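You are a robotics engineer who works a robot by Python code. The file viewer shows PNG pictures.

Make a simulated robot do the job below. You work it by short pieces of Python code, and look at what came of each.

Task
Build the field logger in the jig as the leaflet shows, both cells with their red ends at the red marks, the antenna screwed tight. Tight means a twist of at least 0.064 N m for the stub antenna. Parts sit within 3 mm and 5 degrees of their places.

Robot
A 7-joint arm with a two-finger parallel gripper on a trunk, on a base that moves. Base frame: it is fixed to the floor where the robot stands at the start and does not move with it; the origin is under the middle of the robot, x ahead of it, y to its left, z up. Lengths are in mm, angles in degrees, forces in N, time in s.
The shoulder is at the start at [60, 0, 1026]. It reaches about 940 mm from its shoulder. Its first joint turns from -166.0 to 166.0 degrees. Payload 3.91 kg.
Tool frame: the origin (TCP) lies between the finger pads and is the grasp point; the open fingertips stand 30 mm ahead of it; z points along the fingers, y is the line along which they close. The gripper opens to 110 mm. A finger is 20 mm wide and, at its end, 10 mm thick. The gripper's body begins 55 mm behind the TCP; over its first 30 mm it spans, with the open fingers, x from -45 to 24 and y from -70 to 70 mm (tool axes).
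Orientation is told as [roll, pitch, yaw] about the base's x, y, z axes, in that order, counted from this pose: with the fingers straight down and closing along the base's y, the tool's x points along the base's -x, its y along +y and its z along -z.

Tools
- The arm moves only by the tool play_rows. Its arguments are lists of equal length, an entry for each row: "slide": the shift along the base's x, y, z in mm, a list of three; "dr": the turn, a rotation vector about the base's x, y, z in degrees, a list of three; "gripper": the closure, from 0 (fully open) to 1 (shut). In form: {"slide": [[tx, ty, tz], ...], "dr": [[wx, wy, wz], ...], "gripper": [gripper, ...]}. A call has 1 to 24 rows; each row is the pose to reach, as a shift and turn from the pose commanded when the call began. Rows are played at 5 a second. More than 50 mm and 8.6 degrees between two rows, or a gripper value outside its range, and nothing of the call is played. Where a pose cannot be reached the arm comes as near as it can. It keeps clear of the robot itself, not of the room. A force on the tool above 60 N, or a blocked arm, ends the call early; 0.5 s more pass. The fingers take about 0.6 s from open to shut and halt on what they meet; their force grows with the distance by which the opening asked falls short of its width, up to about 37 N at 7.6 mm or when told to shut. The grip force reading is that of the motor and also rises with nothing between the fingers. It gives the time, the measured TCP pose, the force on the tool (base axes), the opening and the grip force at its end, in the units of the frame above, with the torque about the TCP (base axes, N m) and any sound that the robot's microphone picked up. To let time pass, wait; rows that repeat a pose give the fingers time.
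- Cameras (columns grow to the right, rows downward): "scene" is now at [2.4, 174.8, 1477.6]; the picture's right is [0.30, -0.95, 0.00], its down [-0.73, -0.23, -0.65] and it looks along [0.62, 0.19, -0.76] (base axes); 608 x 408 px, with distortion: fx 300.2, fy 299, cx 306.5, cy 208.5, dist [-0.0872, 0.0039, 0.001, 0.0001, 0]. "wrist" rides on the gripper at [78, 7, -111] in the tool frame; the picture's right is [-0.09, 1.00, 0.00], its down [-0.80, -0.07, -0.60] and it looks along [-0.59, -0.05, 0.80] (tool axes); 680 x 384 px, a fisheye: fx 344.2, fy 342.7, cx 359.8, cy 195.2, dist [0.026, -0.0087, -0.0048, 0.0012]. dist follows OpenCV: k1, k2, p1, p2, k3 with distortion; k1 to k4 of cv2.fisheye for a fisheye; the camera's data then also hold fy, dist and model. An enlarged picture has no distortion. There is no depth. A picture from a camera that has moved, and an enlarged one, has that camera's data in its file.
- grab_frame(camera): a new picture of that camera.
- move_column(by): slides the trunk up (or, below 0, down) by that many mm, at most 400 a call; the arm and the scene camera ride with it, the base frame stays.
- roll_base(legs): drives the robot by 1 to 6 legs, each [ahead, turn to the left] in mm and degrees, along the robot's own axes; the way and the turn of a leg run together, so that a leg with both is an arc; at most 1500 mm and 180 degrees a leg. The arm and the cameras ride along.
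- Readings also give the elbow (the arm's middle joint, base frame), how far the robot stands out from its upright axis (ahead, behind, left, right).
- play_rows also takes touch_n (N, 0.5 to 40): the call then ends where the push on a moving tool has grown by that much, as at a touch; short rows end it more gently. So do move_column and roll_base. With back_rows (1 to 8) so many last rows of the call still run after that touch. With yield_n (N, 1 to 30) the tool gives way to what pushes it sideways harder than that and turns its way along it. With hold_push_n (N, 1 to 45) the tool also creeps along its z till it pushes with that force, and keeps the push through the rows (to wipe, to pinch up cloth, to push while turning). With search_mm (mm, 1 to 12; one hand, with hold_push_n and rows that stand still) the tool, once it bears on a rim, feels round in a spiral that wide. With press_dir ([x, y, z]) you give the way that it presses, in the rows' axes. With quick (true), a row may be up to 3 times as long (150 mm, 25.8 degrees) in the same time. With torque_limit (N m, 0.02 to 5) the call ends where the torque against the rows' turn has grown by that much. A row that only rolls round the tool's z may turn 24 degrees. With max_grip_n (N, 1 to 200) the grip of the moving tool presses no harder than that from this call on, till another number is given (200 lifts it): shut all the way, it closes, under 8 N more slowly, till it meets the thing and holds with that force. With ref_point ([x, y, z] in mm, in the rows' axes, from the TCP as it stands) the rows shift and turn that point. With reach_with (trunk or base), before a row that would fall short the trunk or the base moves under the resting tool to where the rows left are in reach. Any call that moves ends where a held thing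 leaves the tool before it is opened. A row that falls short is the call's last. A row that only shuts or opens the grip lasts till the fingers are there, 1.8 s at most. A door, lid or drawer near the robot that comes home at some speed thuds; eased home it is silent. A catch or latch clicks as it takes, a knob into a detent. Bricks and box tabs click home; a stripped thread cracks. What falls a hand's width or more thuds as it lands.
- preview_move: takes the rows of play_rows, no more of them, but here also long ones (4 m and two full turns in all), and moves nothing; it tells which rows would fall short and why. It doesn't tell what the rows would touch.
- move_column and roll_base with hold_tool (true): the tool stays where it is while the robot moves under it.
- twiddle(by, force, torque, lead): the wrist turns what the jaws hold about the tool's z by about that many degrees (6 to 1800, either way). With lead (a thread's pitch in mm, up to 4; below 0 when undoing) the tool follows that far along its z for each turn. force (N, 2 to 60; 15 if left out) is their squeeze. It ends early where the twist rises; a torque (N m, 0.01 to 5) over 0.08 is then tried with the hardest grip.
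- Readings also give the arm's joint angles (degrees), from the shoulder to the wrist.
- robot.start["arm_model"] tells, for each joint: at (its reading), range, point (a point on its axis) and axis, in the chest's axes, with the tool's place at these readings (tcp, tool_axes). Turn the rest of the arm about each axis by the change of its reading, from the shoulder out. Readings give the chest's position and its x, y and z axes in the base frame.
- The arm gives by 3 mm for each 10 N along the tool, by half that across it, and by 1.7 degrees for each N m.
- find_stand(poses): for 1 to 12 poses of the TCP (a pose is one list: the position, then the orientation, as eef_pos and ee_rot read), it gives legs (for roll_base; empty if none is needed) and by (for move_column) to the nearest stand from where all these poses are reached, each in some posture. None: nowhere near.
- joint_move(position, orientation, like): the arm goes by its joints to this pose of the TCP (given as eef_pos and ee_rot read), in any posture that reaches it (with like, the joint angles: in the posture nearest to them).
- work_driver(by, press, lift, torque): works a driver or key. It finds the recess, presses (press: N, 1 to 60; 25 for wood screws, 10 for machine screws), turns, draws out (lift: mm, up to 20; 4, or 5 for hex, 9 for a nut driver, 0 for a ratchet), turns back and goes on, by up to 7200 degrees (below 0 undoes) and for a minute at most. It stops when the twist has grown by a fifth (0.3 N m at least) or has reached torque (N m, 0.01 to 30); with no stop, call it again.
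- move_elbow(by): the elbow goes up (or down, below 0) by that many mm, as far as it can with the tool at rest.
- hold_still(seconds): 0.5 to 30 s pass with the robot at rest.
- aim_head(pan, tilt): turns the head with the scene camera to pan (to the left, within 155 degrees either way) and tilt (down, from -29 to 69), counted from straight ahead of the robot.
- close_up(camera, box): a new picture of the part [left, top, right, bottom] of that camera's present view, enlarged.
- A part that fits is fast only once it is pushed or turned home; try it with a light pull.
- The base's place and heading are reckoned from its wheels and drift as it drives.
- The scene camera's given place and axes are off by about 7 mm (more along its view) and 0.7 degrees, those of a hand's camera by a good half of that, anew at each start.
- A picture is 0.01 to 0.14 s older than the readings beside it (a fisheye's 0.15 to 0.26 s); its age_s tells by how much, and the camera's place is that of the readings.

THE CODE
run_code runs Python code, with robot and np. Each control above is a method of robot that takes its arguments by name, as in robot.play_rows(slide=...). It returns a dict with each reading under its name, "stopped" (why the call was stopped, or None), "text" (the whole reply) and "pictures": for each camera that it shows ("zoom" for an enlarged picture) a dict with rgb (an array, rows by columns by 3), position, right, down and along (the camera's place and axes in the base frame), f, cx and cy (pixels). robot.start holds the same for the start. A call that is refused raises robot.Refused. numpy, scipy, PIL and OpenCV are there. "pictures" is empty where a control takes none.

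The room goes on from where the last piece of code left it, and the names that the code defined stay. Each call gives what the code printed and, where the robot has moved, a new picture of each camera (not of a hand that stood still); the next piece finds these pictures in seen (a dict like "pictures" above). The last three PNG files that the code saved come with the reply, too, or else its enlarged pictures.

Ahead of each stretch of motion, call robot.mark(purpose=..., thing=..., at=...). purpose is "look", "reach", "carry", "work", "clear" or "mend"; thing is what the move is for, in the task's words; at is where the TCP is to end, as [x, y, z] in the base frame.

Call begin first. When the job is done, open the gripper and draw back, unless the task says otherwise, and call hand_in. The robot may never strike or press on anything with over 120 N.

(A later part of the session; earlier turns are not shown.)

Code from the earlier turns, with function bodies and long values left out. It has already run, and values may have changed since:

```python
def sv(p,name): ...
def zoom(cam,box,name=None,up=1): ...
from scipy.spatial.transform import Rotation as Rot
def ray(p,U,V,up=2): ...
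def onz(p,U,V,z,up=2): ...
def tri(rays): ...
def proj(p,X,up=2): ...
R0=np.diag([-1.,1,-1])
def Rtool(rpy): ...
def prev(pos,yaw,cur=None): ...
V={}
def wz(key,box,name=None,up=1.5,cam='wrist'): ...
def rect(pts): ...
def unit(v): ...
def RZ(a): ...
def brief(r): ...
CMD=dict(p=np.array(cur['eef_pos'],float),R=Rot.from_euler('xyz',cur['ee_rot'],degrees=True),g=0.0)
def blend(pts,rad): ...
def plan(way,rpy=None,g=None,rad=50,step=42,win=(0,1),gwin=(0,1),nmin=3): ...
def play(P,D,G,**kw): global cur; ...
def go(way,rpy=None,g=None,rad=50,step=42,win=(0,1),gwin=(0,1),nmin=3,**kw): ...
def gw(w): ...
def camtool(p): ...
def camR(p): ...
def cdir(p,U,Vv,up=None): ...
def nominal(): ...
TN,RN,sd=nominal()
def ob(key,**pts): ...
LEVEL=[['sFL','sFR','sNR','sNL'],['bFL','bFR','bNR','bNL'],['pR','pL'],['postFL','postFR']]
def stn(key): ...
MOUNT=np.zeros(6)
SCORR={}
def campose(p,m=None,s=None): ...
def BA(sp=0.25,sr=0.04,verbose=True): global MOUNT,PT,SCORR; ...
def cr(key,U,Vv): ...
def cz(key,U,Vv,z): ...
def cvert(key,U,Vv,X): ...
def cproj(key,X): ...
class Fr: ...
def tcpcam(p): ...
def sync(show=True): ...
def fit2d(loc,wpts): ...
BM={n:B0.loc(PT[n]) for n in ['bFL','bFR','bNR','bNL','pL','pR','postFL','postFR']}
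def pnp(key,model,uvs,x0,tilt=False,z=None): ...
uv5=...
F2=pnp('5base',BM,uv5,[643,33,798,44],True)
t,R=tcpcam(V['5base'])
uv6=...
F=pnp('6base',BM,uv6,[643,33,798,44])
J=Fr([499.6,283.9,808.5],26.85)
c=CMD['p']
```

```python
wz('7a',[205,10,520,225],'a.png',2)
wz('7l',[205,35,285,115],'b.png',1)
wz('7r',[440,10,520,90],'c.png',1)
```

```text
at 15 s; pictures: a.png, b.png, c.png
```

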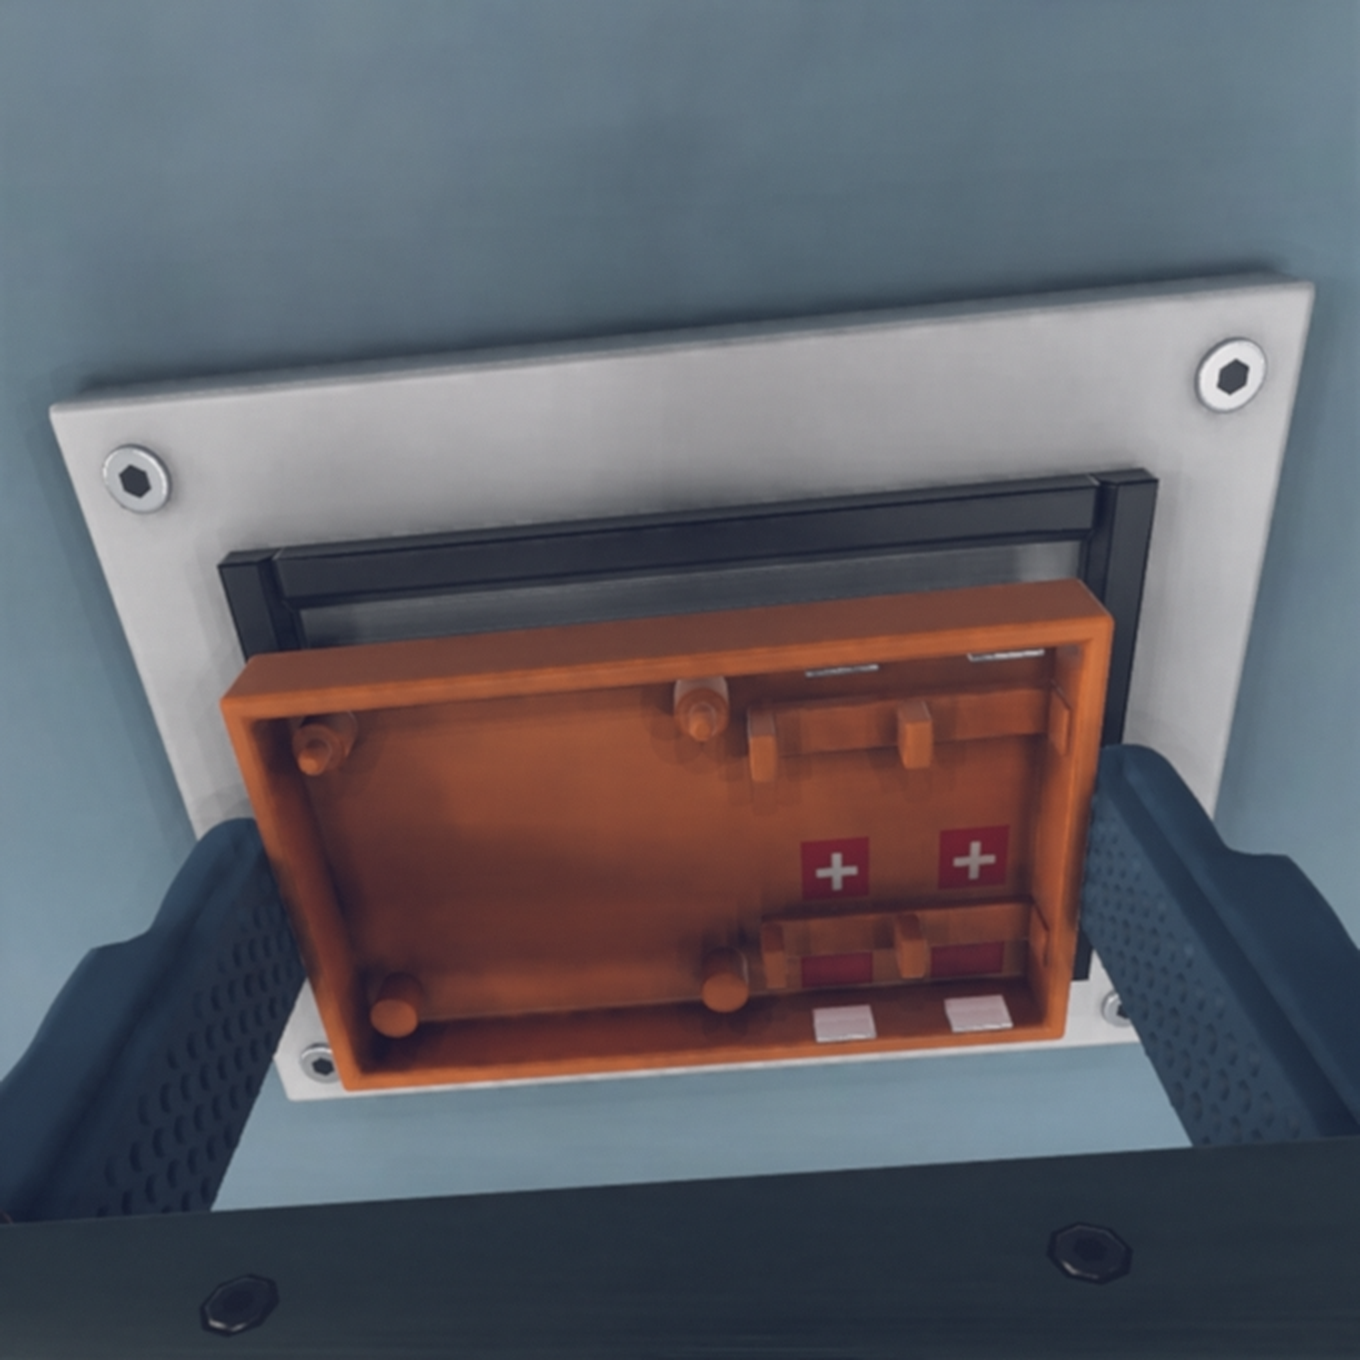

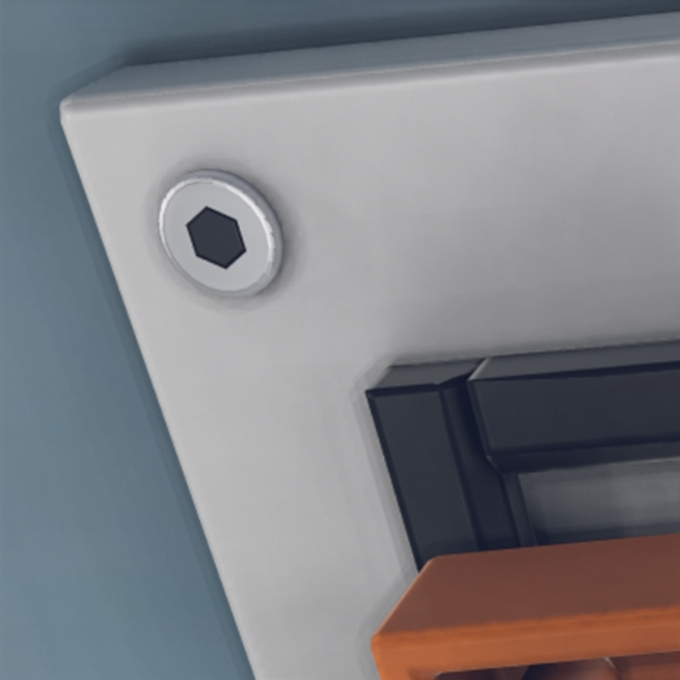

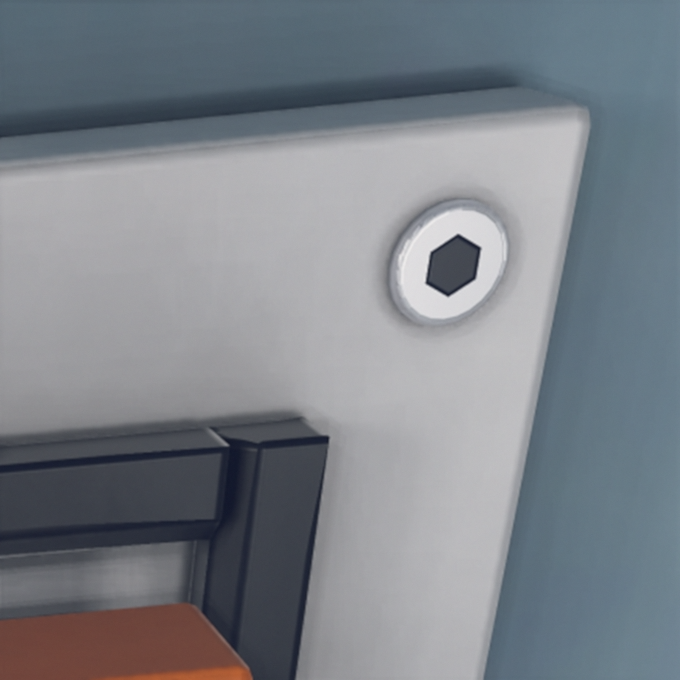

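```python
JM=dict(sFL=(-66,46,1.5),sFR=(66,46,1.5),sNR=(66,-46,1.5),sNL=(-66,-46,1.5),fFL=(-57.5,36.4,6),fFR=(57.5,36.4,6),fNR=(57.5,-36.4,6),fNL=(-57.5,-36.4,6))
uvj=dict(sNR=(134.5,481),sNL=(1233,376.5),sFR=(322,1065),fNR=(219,567),fNL=(1159,480),fFL=(1088,980))
FJ=pnp('7a',JM,uvj,[499,284,808,27]); FJ2=pnp('7a',JM,uvj,[499,284,808,27],True)
uv7=dict(bFR=(345,1092),bNR=(219,701),bNL=(1114,621),bFL=(1063,1037),pL=(974,860),pR=(837,871),postFL=(725,990),postFR=(394,1017))
FB=pnp('7a',BM,uv7,[499,284,825,27]); FB2=pnp('7a',BM,uv7,[499,284,825,27],True)
print('base in jig',FJ.loc(FB.c),FB.yaw-FJ.yaw,FJ2.loc(FB2.c),FB2.yaw-FJ2.yaw)
```

```text
pnp 7a [500.35 284.76 809.2   26.7 ] res [0.23 0.16 0.23 0.35 0.1  0.17]
pnp 7a [500.31 284.8  809.2   26.64  -0.39   0.23] res [0.11 0.13 0.18 0.32 0.05 0.07]
pnp 7a [502.04 282.38 824.94  27.11] res [0.04 0.11 0.29 0.32 0.18 0.15 0.15 0.18]
pnp 7a [501.94 282.36 825.05  26.96  -0.5    0.29] res [0.02 0.09 0.25 0.18 0.21 0.15 0.1  0.15]
base in jig [ 2.88  0.44 15.74] 0.404439438699999 [ 2.99  0.26 15.84] 0.3213913243407873
at 15 s; pictures: none, as the robot has not moved
```

```python
def rel(F,du,dv,dw): return F.M@np.array([du,dv,dw],float)
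c=CMD['p'].copy(); d=rel(J,-2.9,-0.35,0)
e=CMD['R'].as_euler('xyz',degrees=True)
go([c+d+[0,0,-5],c+d+[0,0,-19]],[0,0,e[2]-0.35],rad=2,step=4,win=(0,.3),touch_n=6); sync()
wz('8a',[195,20,530,235],'a.png',2)
```

```text
t 16.5 pos [498.8, 284.7, 848.0] rot [-0.1, 0.0, 26.7] F [-0.5, 0.3, 2.0] T [0.07, 0.04, -0.01] open 98.9 gf 18.5 stopped stopped in row 7: the force on the tool changed by as much as was asked; the commanded pose now lies on the row's line, as far along as the tool got
    joint angles: [-33.6, 34.1, -37.8, 122.9, 37.1, 34.6, -26.8]
    joints allow a turn about the tool's z of: [230.0, -240.0]
    stopped in row 7: the force on the tool changed by as much as was asked; the commanded pose now lies on the row's line, as far along as the tool got
    cmd [498.8 284.7 848. ] [-0.1  0.  26.7]
    tcp(cam) [499.58 285.29 848.89] [-0.17  0.02 26.62] read-cam [-0.78 -0.59 -0.89]
at 17 s; pictures: scene, wrist, a.png
```

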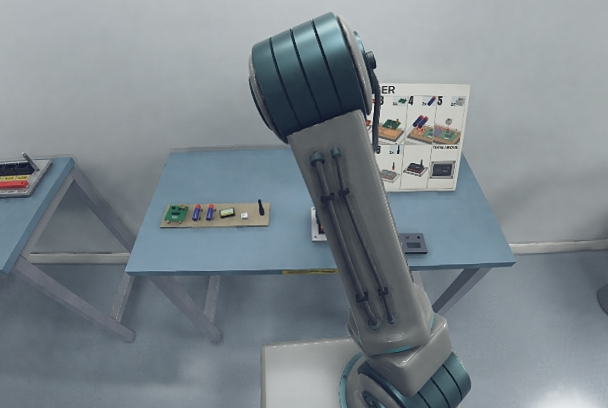

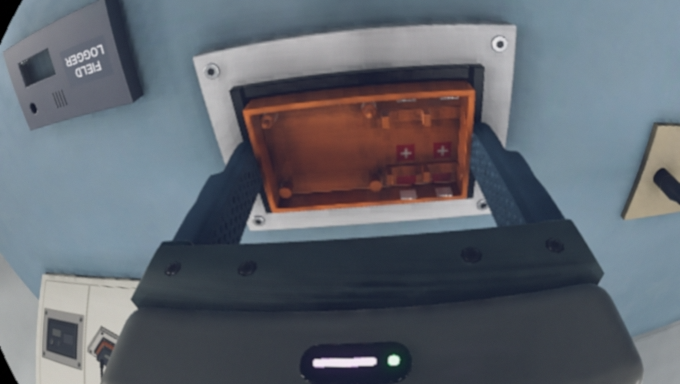

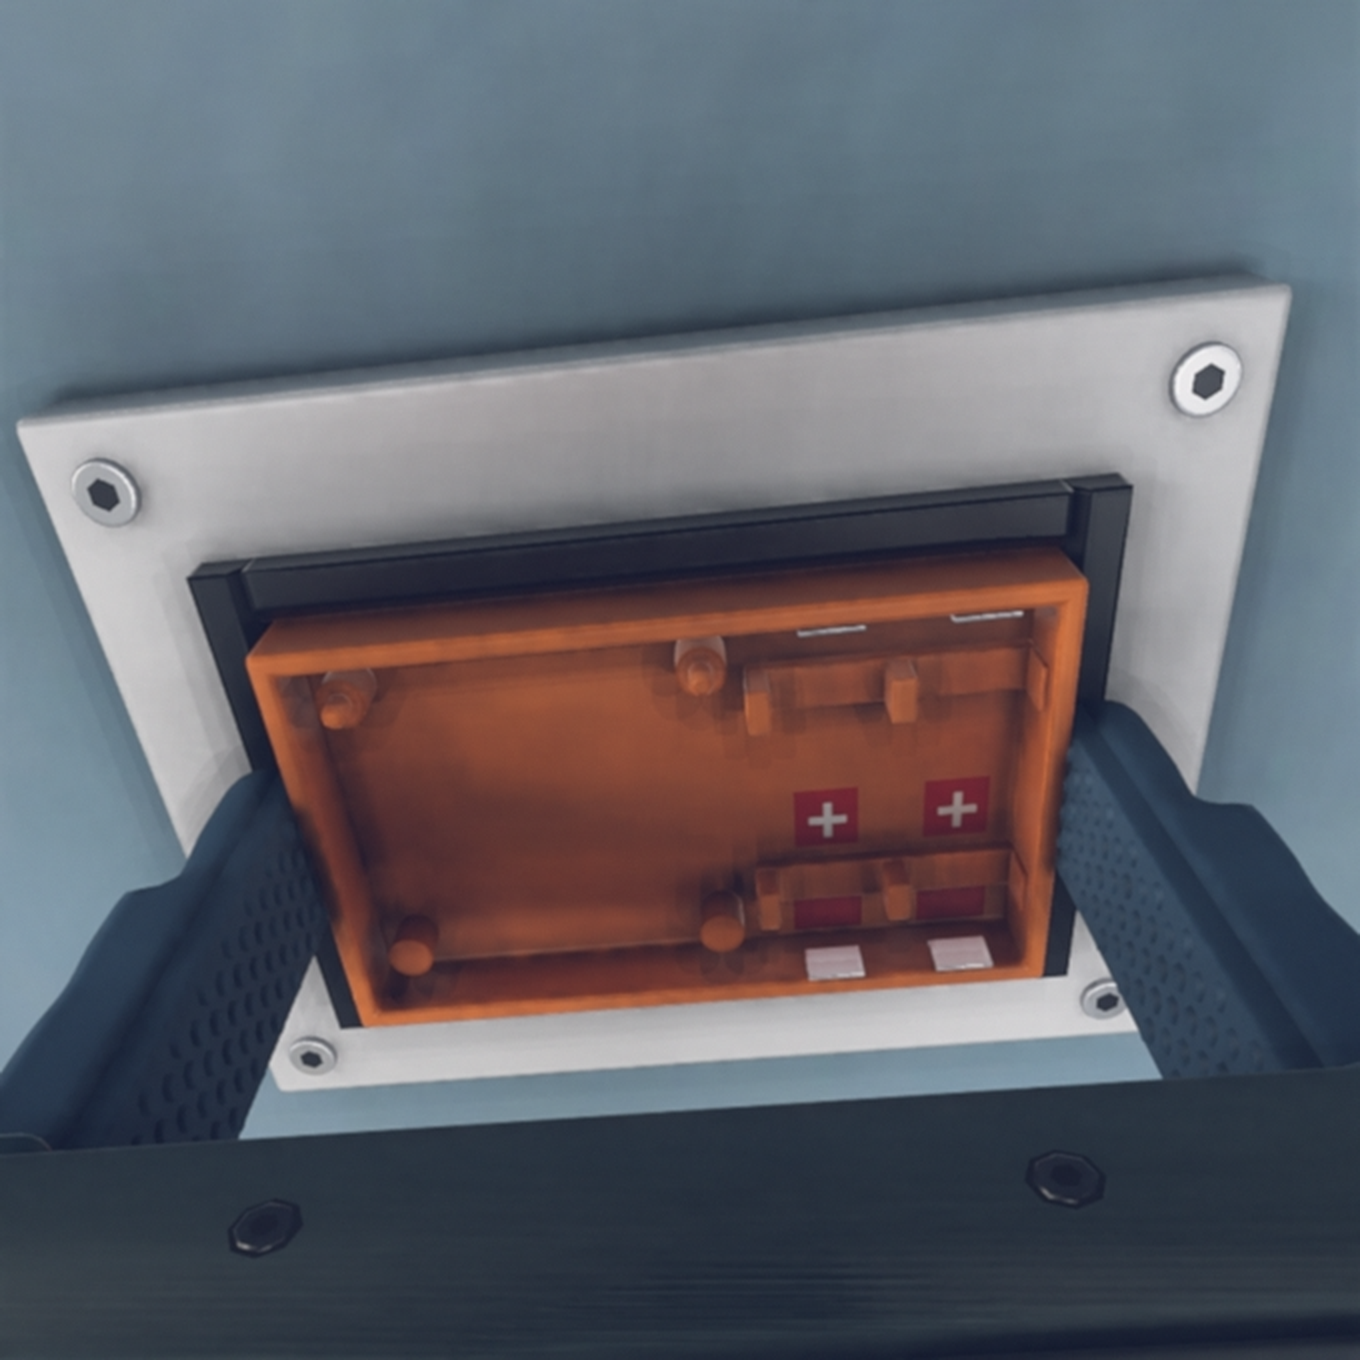

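```python
uvj=dict(sNR=(103.5,494),sNL=(1209,381),sFR=(311,1058),sFL=(1106,1001.5),fNR=(188,579),fNL=(1133,486),fFL=(1066,975),fFR=(342,1028))
FJ=pnp('8a',JM,uvj,[499,284,808,27]); FJ2=pnp('8a',JM,uvj,[499,284,808,27],True)
uv8=dict(bFR=(365,1027),bNR=(245,658),bNL=(1089,582),bFL=(1041,976),pL=(957,809),pR=(827,820),postFL=(722,931),postFR=(411,956))
FB=pnp('8a',BM,uv8,[499,284,825,27]); FB2=pnp('8a',BM,uv8,[499,284,825,27],True)
print('base in jig',FJ.loc(FB.c),FB.yaw-FJ.yaw,FJ2.loc(FB2.c),FB2.yaw-FJ2.yaw)
print(FJ.loc(tcpcam(V['8a'])[0]))
```

```text
pnp 8a [500.83 285.08 809.97  26.79] res [0.25 0.28 0.18 0.19 0.21 0.12 0.23 0.27]
pnp 8a [500.78 285.15 810.06  26.71  -0.37   0.2 ] res [0.13 0.17 0.15 0.1  0.17 0.08 0.14 0.26]
pnp 8a [499.92 285.35 812.73  26.77] res [0.08 0.08 0.18 0.34 0.15 0.15 0.16 0.13]
pnp 8a [499.87 285.36 812.77  26.58  -0.5    0.06] res [0.06 0.13 0.13 0.19 0.21 0.18 0.11 0.09]
base in jig [-0.65 -0.7   2.76] -0.020581769061355004 [-0.58 -0.74  2.71] -0.12505376734779716
[-0.75 -1.03 38.91]
at 17 s; pictures: none, as the robot has not moved
```

```python
c=CMD['p'].copy(); d=rel(J,0.5,0.6,0)
play([d+[0,0,-1],d+[0,0,-2.5],d+[0,0,-4],d+[0,0,-5.5],d+[0,0,-7]],np.zeros((5,3)),[1]*5,touch_n=10); sync()
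wz('9a',[190,20,530,235],'a.png',2)
```

```text
t 18.1 pos [498.8, 285.0, 847.8] rot [-0.1, 0.0, 26.7] F [0.1, 0.1, 0.4] T [0.03, 0.02, 0.0] open 98.9 gf 18.0 stopped stopped in row 5: the force on the tool changed by as much as was asked; the commanded pose now lies on the row's line, as far along as the tool got
    joint angles: [-33.5, 34.2, -37.7, 122.8, 36.9, 34.7, -26.7]
    joints allow a turn about the tool's z of: [230.0, -240.0]
    stopped in row 5: the force on the tool changed by as much as was asked; the commanded pose now lies on the row's line, as far along as the tool got
    cmd [498.8 285.  847.8] [-0.1  0.  26.7]
    tcp(cam) [500.6  285.7  849.19] [-0.02  0.07 26.7 ] read-cam [-1.8  -0.7  -1.39]
at 18 s; pictures: scene, wrist, a.png
```

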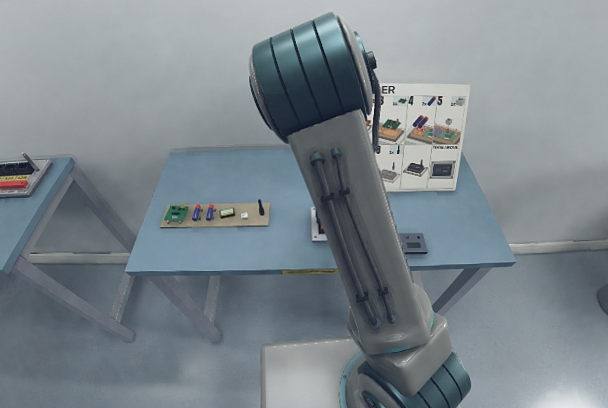

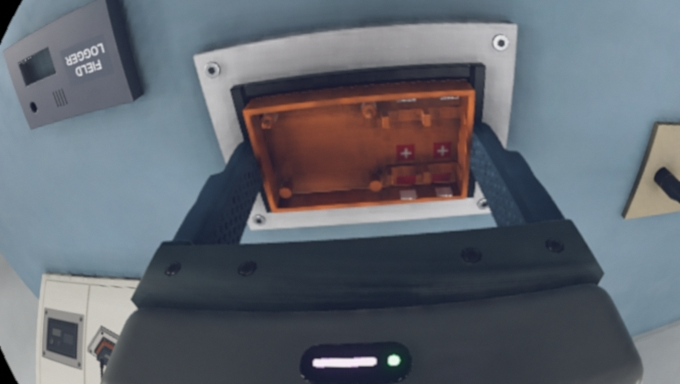

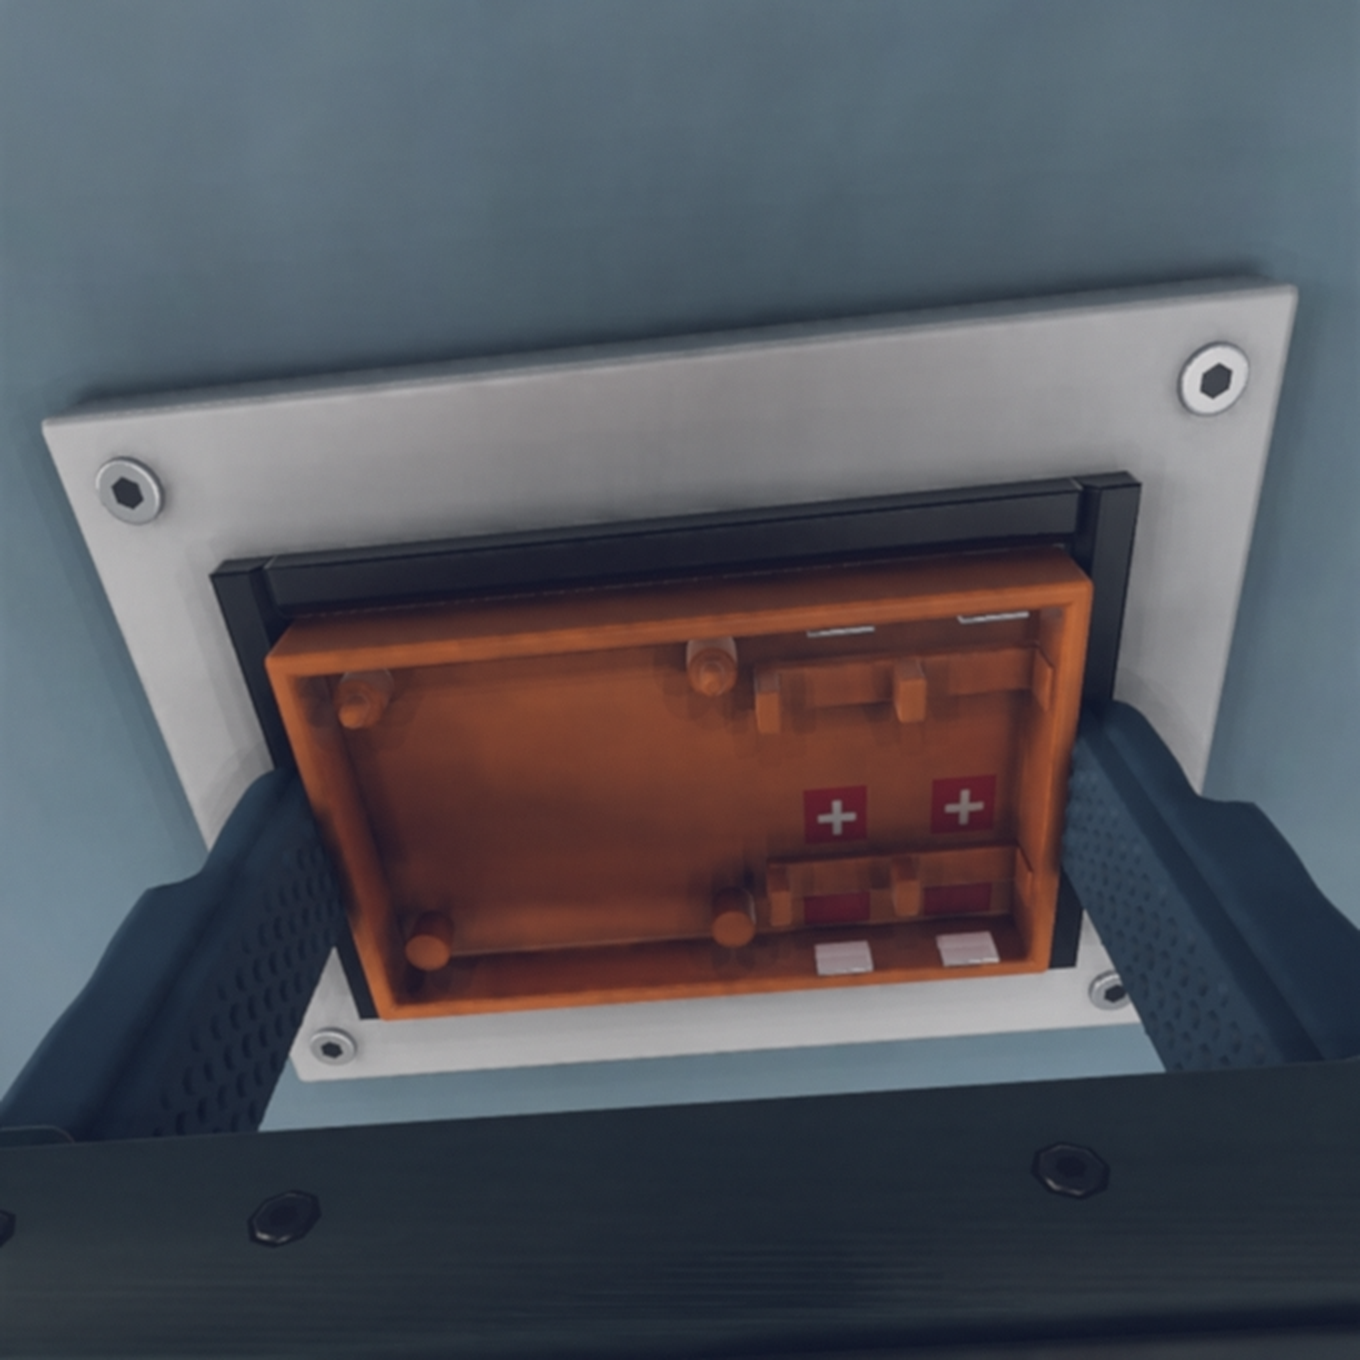

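```python
wz('9l',[225,75,280,130],'a.png',1.5)
wz('9r',[440,55,495,110],'b.png',1.5)
wz('9f',[455,105,515,165],'c.png',1.5)
```

```text
at 18 s; pictures: a.png, b.png, c.png
```

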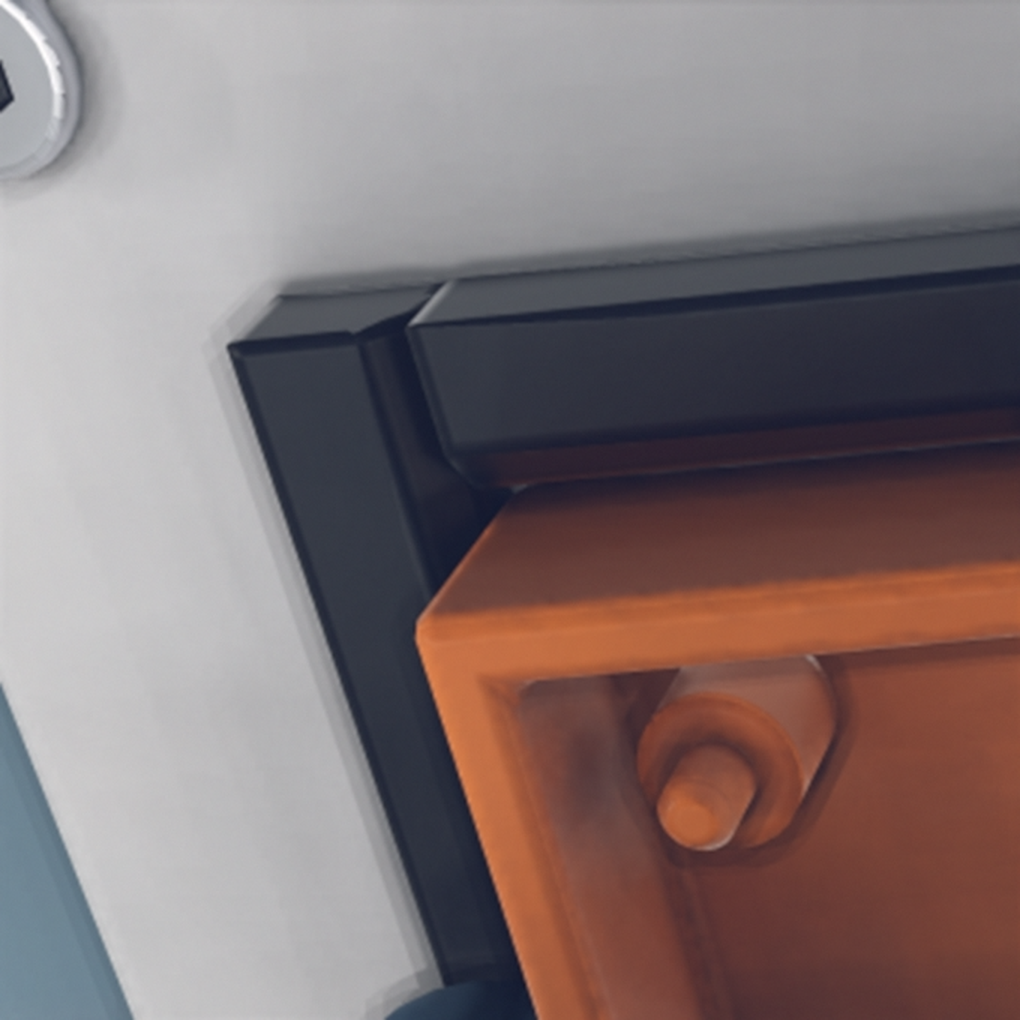

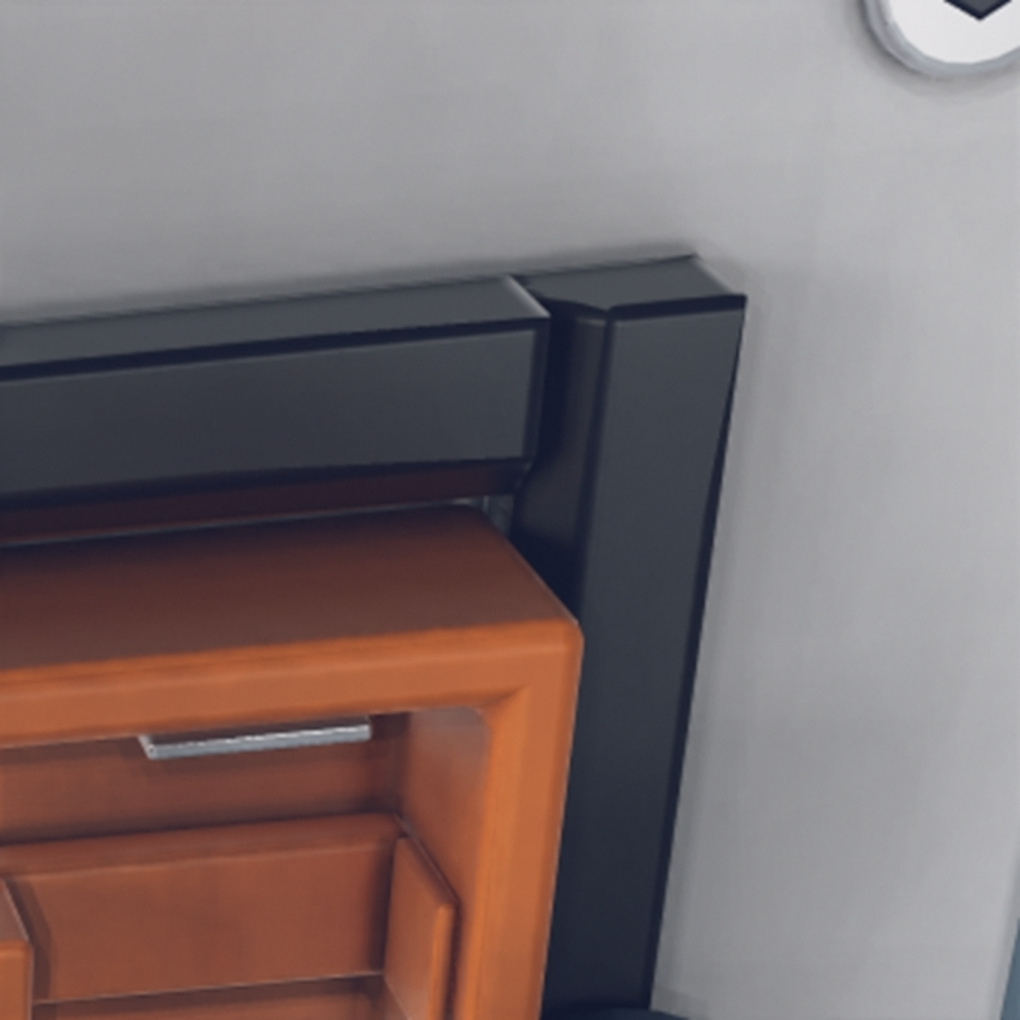

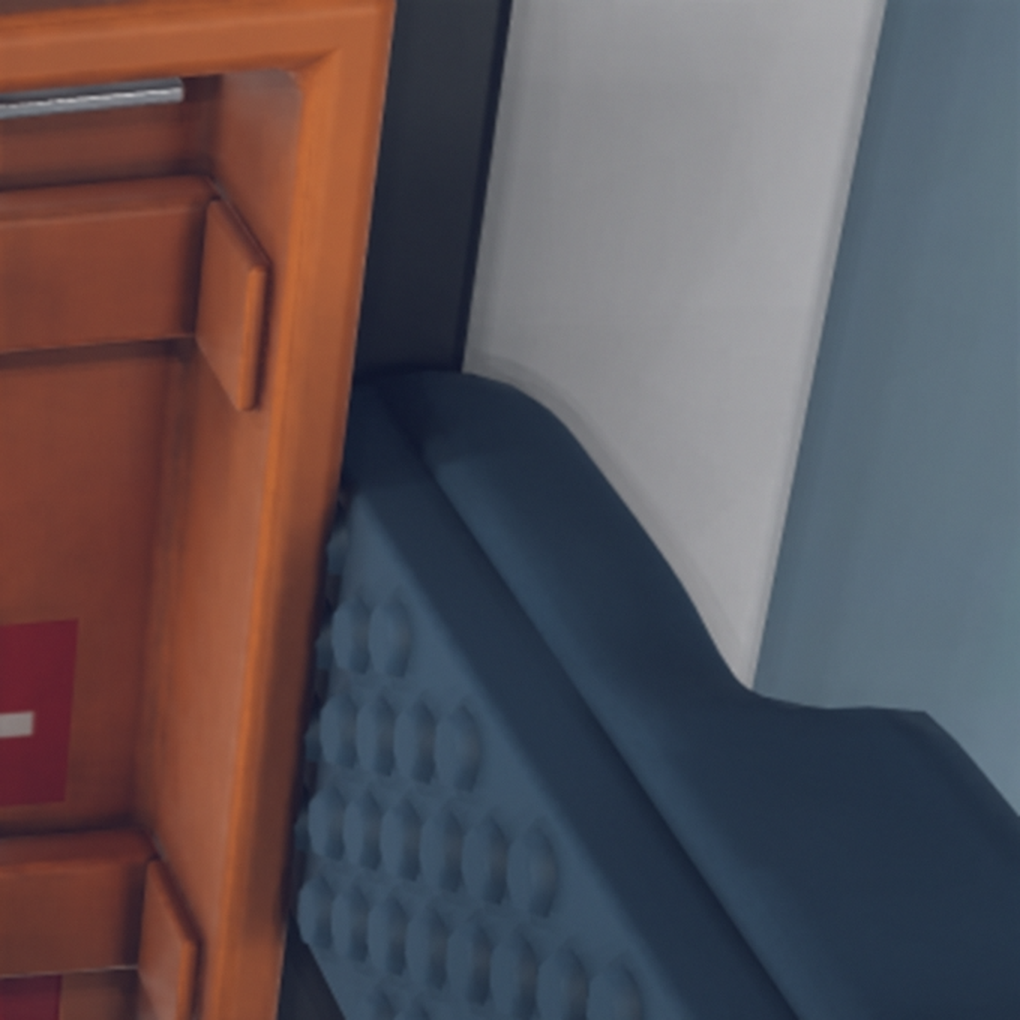

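```python
ob('7a',sNR=(134.5,481),sNL=(1233,376.5),sFR=(322,1065),fNR=(219,567),fNL=(1159,480),fFL=(1088,980))
ob('8a',sNR=(103.5,494),sNL=(1209,381),sFR=(311,1058),sFL=(1106,1001.5),fNR=(188,579),fNL=(1133,486),fFL=(1066,975),fFR=(342,1028))
ob('9a',sNR=(127.5,492),sNL=(1216.5,381),sFR=(332,1049),sFL=(1114,993),fNR=(210,576),fNL=(1141,484),fFL=(1076,966),fFR=(360,1019))
ob('1jig',fFL=(1006,946),fNR=(233,373),fNL=(1134,347))
ob('9l',fNR=(228,347),fNRb=(279,294)); ob('9r',fNL=(746,295),fNLb=(694,254))
ob('7l',fNR=(365,392),fNRb=(390,365),sNR=(216,237)); ob('7r',fNL=(329,437),fNLb=(302,418),sNL=(453.5,265))
ob('2jig',fFRb=(319,337))
LEVEL+= [['fFL','fFR','fNR','fNL'],['fNRb','fNLb','fFRb']]
BA(0.6,0.1)
for n in PT:
    if n[0] in 'sf': print(n,PT[n])
rect([PT[n] for n in ['sFL','sFR','sNR','sNL']]);rect([PT[n] for n in ['fFL','fFR','fNR','fNL']]);rect([PT[n] for n in ['bFL','bFR','bNR','bNL']])
print(cvert('9l',279,294,PT['fNR']),cvert('9r',694,254,PT['fNL']),cvert('2jig',319,337,PT['fFR']))
def tcpv(key):
    p=V[key]; o,R=campose(p,MOUNT,SCORR.get(stn(key))); Rc=Rot.from_rotvec(MOUNT[3:],degrees=True).as_matrix()@RN
    Rtl=R@Rc.T; return o-Rtl@(TN+MOUNT[:3]),Rot.from_matrix(Rtl@R0)
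for k in ['1jig','2base','7a','8a','9a']: print(k,tcpv(k)[0],V[k]['tcp'],tcpv(k)[1].as_euler('xyz',degrees=True),V[k]['rpy'])
```

```text
mount [-0.98  0.57 -1.18  0.13 -0.19  0.34] sd [0.3  0.34 0.57 0.09 0.12 0.09] finger [ 9.48 30.03] cost 21.6 97
 st 1 [-0.11  0.09  0.31  0.    0.02 -0.07]
 st 2 [ 0.41  0.62  0.17  0.08 -0.02 -0.04]
 st 7 [ 0.22  0.11  0.48 -0.01 -0.01  0.05]
 st 8 [-0.1  -0.23 -0.31  0.02  0.04  0.  ]
 st 9 [-0.42 -0.59 -0.72 -0.04 -0.01 -0.07]
 bad []
 fing [0.6, 0.2, 0.6, 0.1, 0.4, 0.5, 0.2]
fFL [507.15 352.48 815.86]
fFR [558.74 250.13 815.85]
fFRb [558.86 250.3  810.05]
fNL [442.25 319.87 815.86]
fNLb [442.24 319.8  810.05]
fNR [494.03 217.46 815.86]
fNRb [493.84 217.41 810.05]
sFL [511.95 364.36 811.43]
sFR [571.22 246.66 811.43]
sNL [429.8  323.22 811.43]
sNR [489.22 205.35 811.44]
centre [500.55 284.9  811.43] L 131.89 W 91.85 yaw(long) 26.74 yaw(short) 26.67 sides [131.78  91.82 132.    91.88]
centre [500.54 284.98 815.86] L 114.69 W 72.56 yaw(long) 26.79 yaw(short) 26.73 sides [114.62  72.5  114.75  72.63]
centre [700.95   6.7  812.67] L 99.23 W 57.51 yaw(long) 53.16 yaw(short) 53.15 sides [99.27 57.47 99.19 57.55]
[493.96 217.34 809.78] [442.24 319.87 809.9 ] [558.89 250.17 810.13]
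1jig [ 554.75  179.98 1144.81] [ 554.1  180.1 1144.5] [ 0.03  0.07 30.69] [ 0.1  0.1 30.7]
2base [697.12   8.13 886.5 ] [697.1   7.3 886.8] [ 0.06 -0.03 53.47] [ 0.   0.1 53.6]
7a [501.9  282.16 861.69] [500.4 281.9 861.1] [ 0.23  0.05 27.18] [ 0.3 -0.1 27.1]
8a [499.4  285.11 848.54] [498.8 284.7 848. ] [-0.13  0.04 26.62] [-0.1  0.  26.7]
9a [500.22 284.94 848.45] [498.8 285.  847.8] [-0.06  0.09 26.63] [-0.1  0.  26.7]
at 18 s; pictures: none, as the robot has not moved
```

```python
J=Fr([500.55,284.93,810.0],26.74)
robot.mark(purpose='work',thing='orange base shell, pushed home in the jig',at=[499,285,846])
play(np.zeros((6,3)),np.zeros((6,3)),[1]*6,hold_push_n=20); sync()
wz('10a',[190,20,530,235],'a.png',2)
wz('10r',[440,55,495,110],'b.png',1.5)
```

```text
t 19.4 pos [500.1, 284.8, 847.8] rot [-0.1, -0.1, 26.7] F [2.9, -3.9, 13.9] T [0.5, 0.34, -0.4] open 98.8 gf 17.4 stopped None
    mean force: [-0.23, -0.98, 16.85]
    joint angles: [-33.3, 34.3, -37.5, 122.6, 37.0, 34.7, -26.9]
    joints allow a turn about the tool's z of: [230.0, -240.0]
    cmd [500.1 284.8 847.8] [-0.1 -0.1 26.7]
    tcp(cam) [499.57 283.81 848.21] [-0.02  0.07 26.79] read-cam [ 0.53  0.99 -0.41]
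at 19 s; pictures: scene, wrist, a.png, b.png
```

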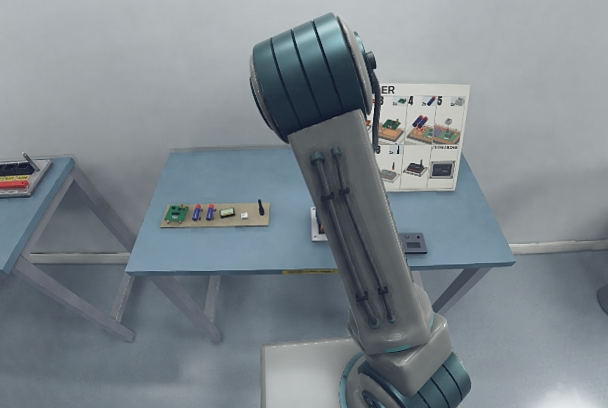

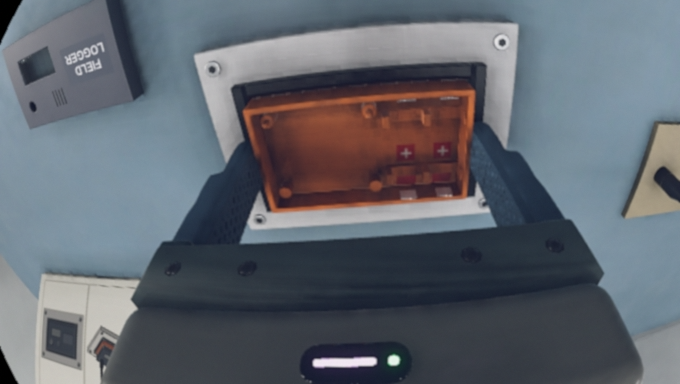

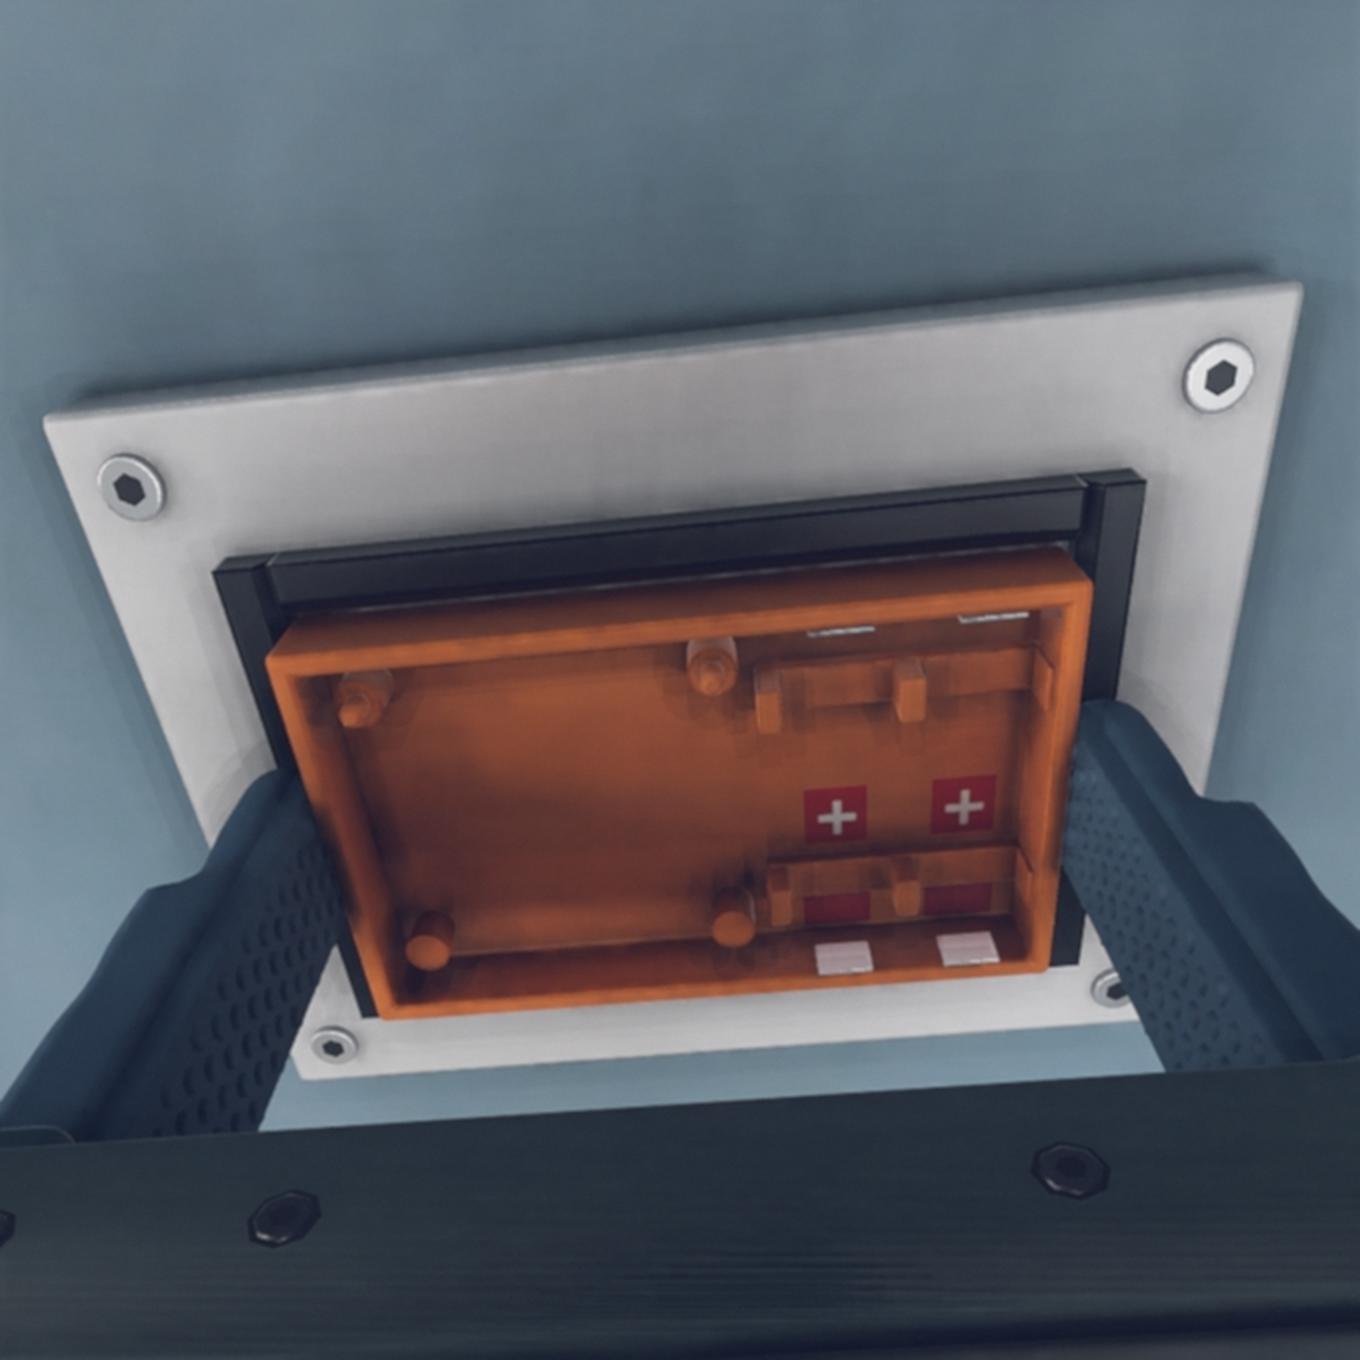

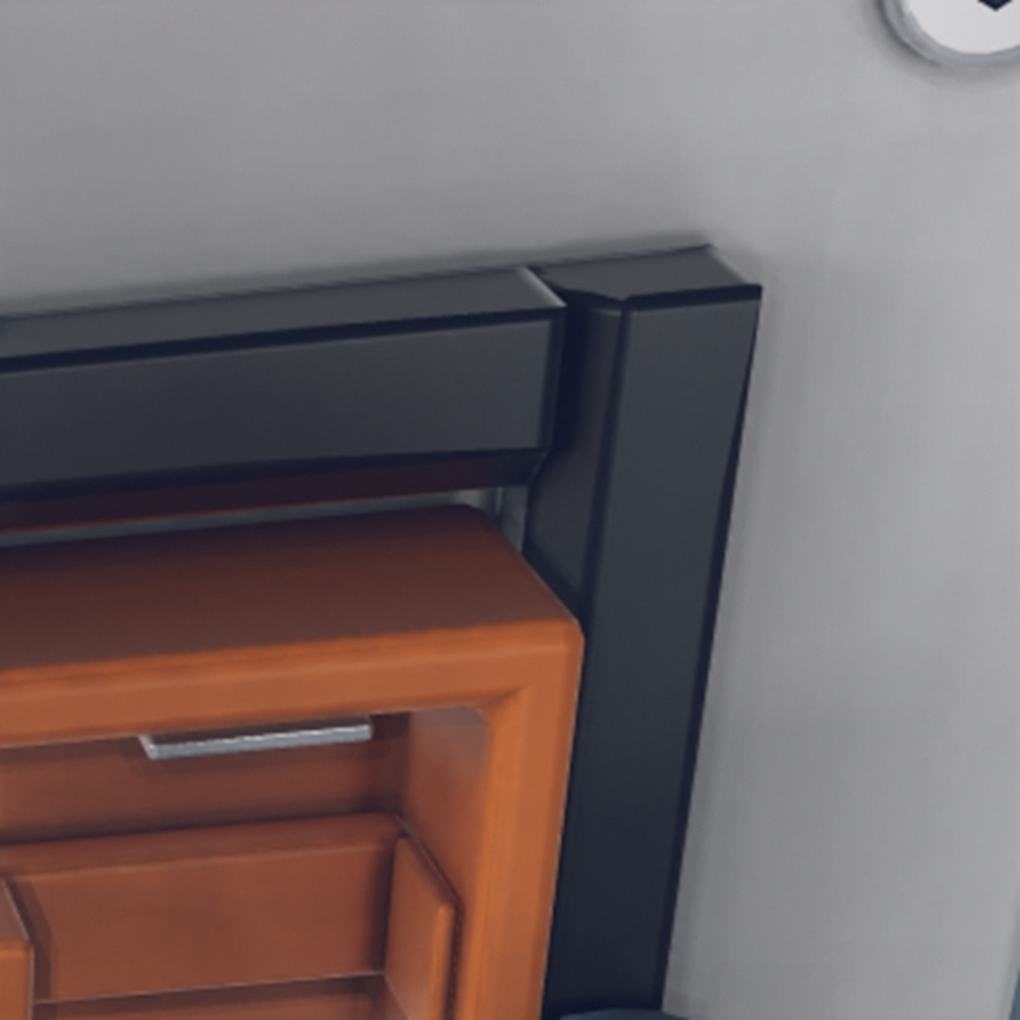

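```python
robot.mark(purpose='clear',thing='orange base shell',at=[499,285,849])
play([[0,0,2.5],[0,0,4.5],[0,0,4.5],[0,0,4.5]],np.zeros((4,3)),[1,1,gw(107),gw(107)]); sync()
wz('11a',[190,20,530,235],'a.png',2)
wz('11r',[440,55,495,110],'b.png',1.5)
wz('11s',[150,190,280,240],'c.png',2,'scene')
```

```text
t 20.5 pos [500.3, 284.6, 847.7] rot [0.0, 0.0, 26.7] F [1.4, -1.9, 6.9] T [-0.03, 0.01, -0.03] open 107.4 gf 1.0 stopped None
    mean force: [0.25, -0.53, 6.21]
    joint angles: [-33.1, 34.2, -37.5, 122.7, 36.9, 34.7, -26.9]
    joints allow a turn about the tool's z of: [230.0, -240.0]
    cmd [499.57 283.81 852.71] [-0.02  0.07 26.79]
    tcp(cam) [499.78 283.66 848.09] [ 0.05  0.14 26.78] read-cam [ 0.52  0.94 -0.39]
at 21 s; pictures: scene, wrist, a.png, b.png, c.png
```

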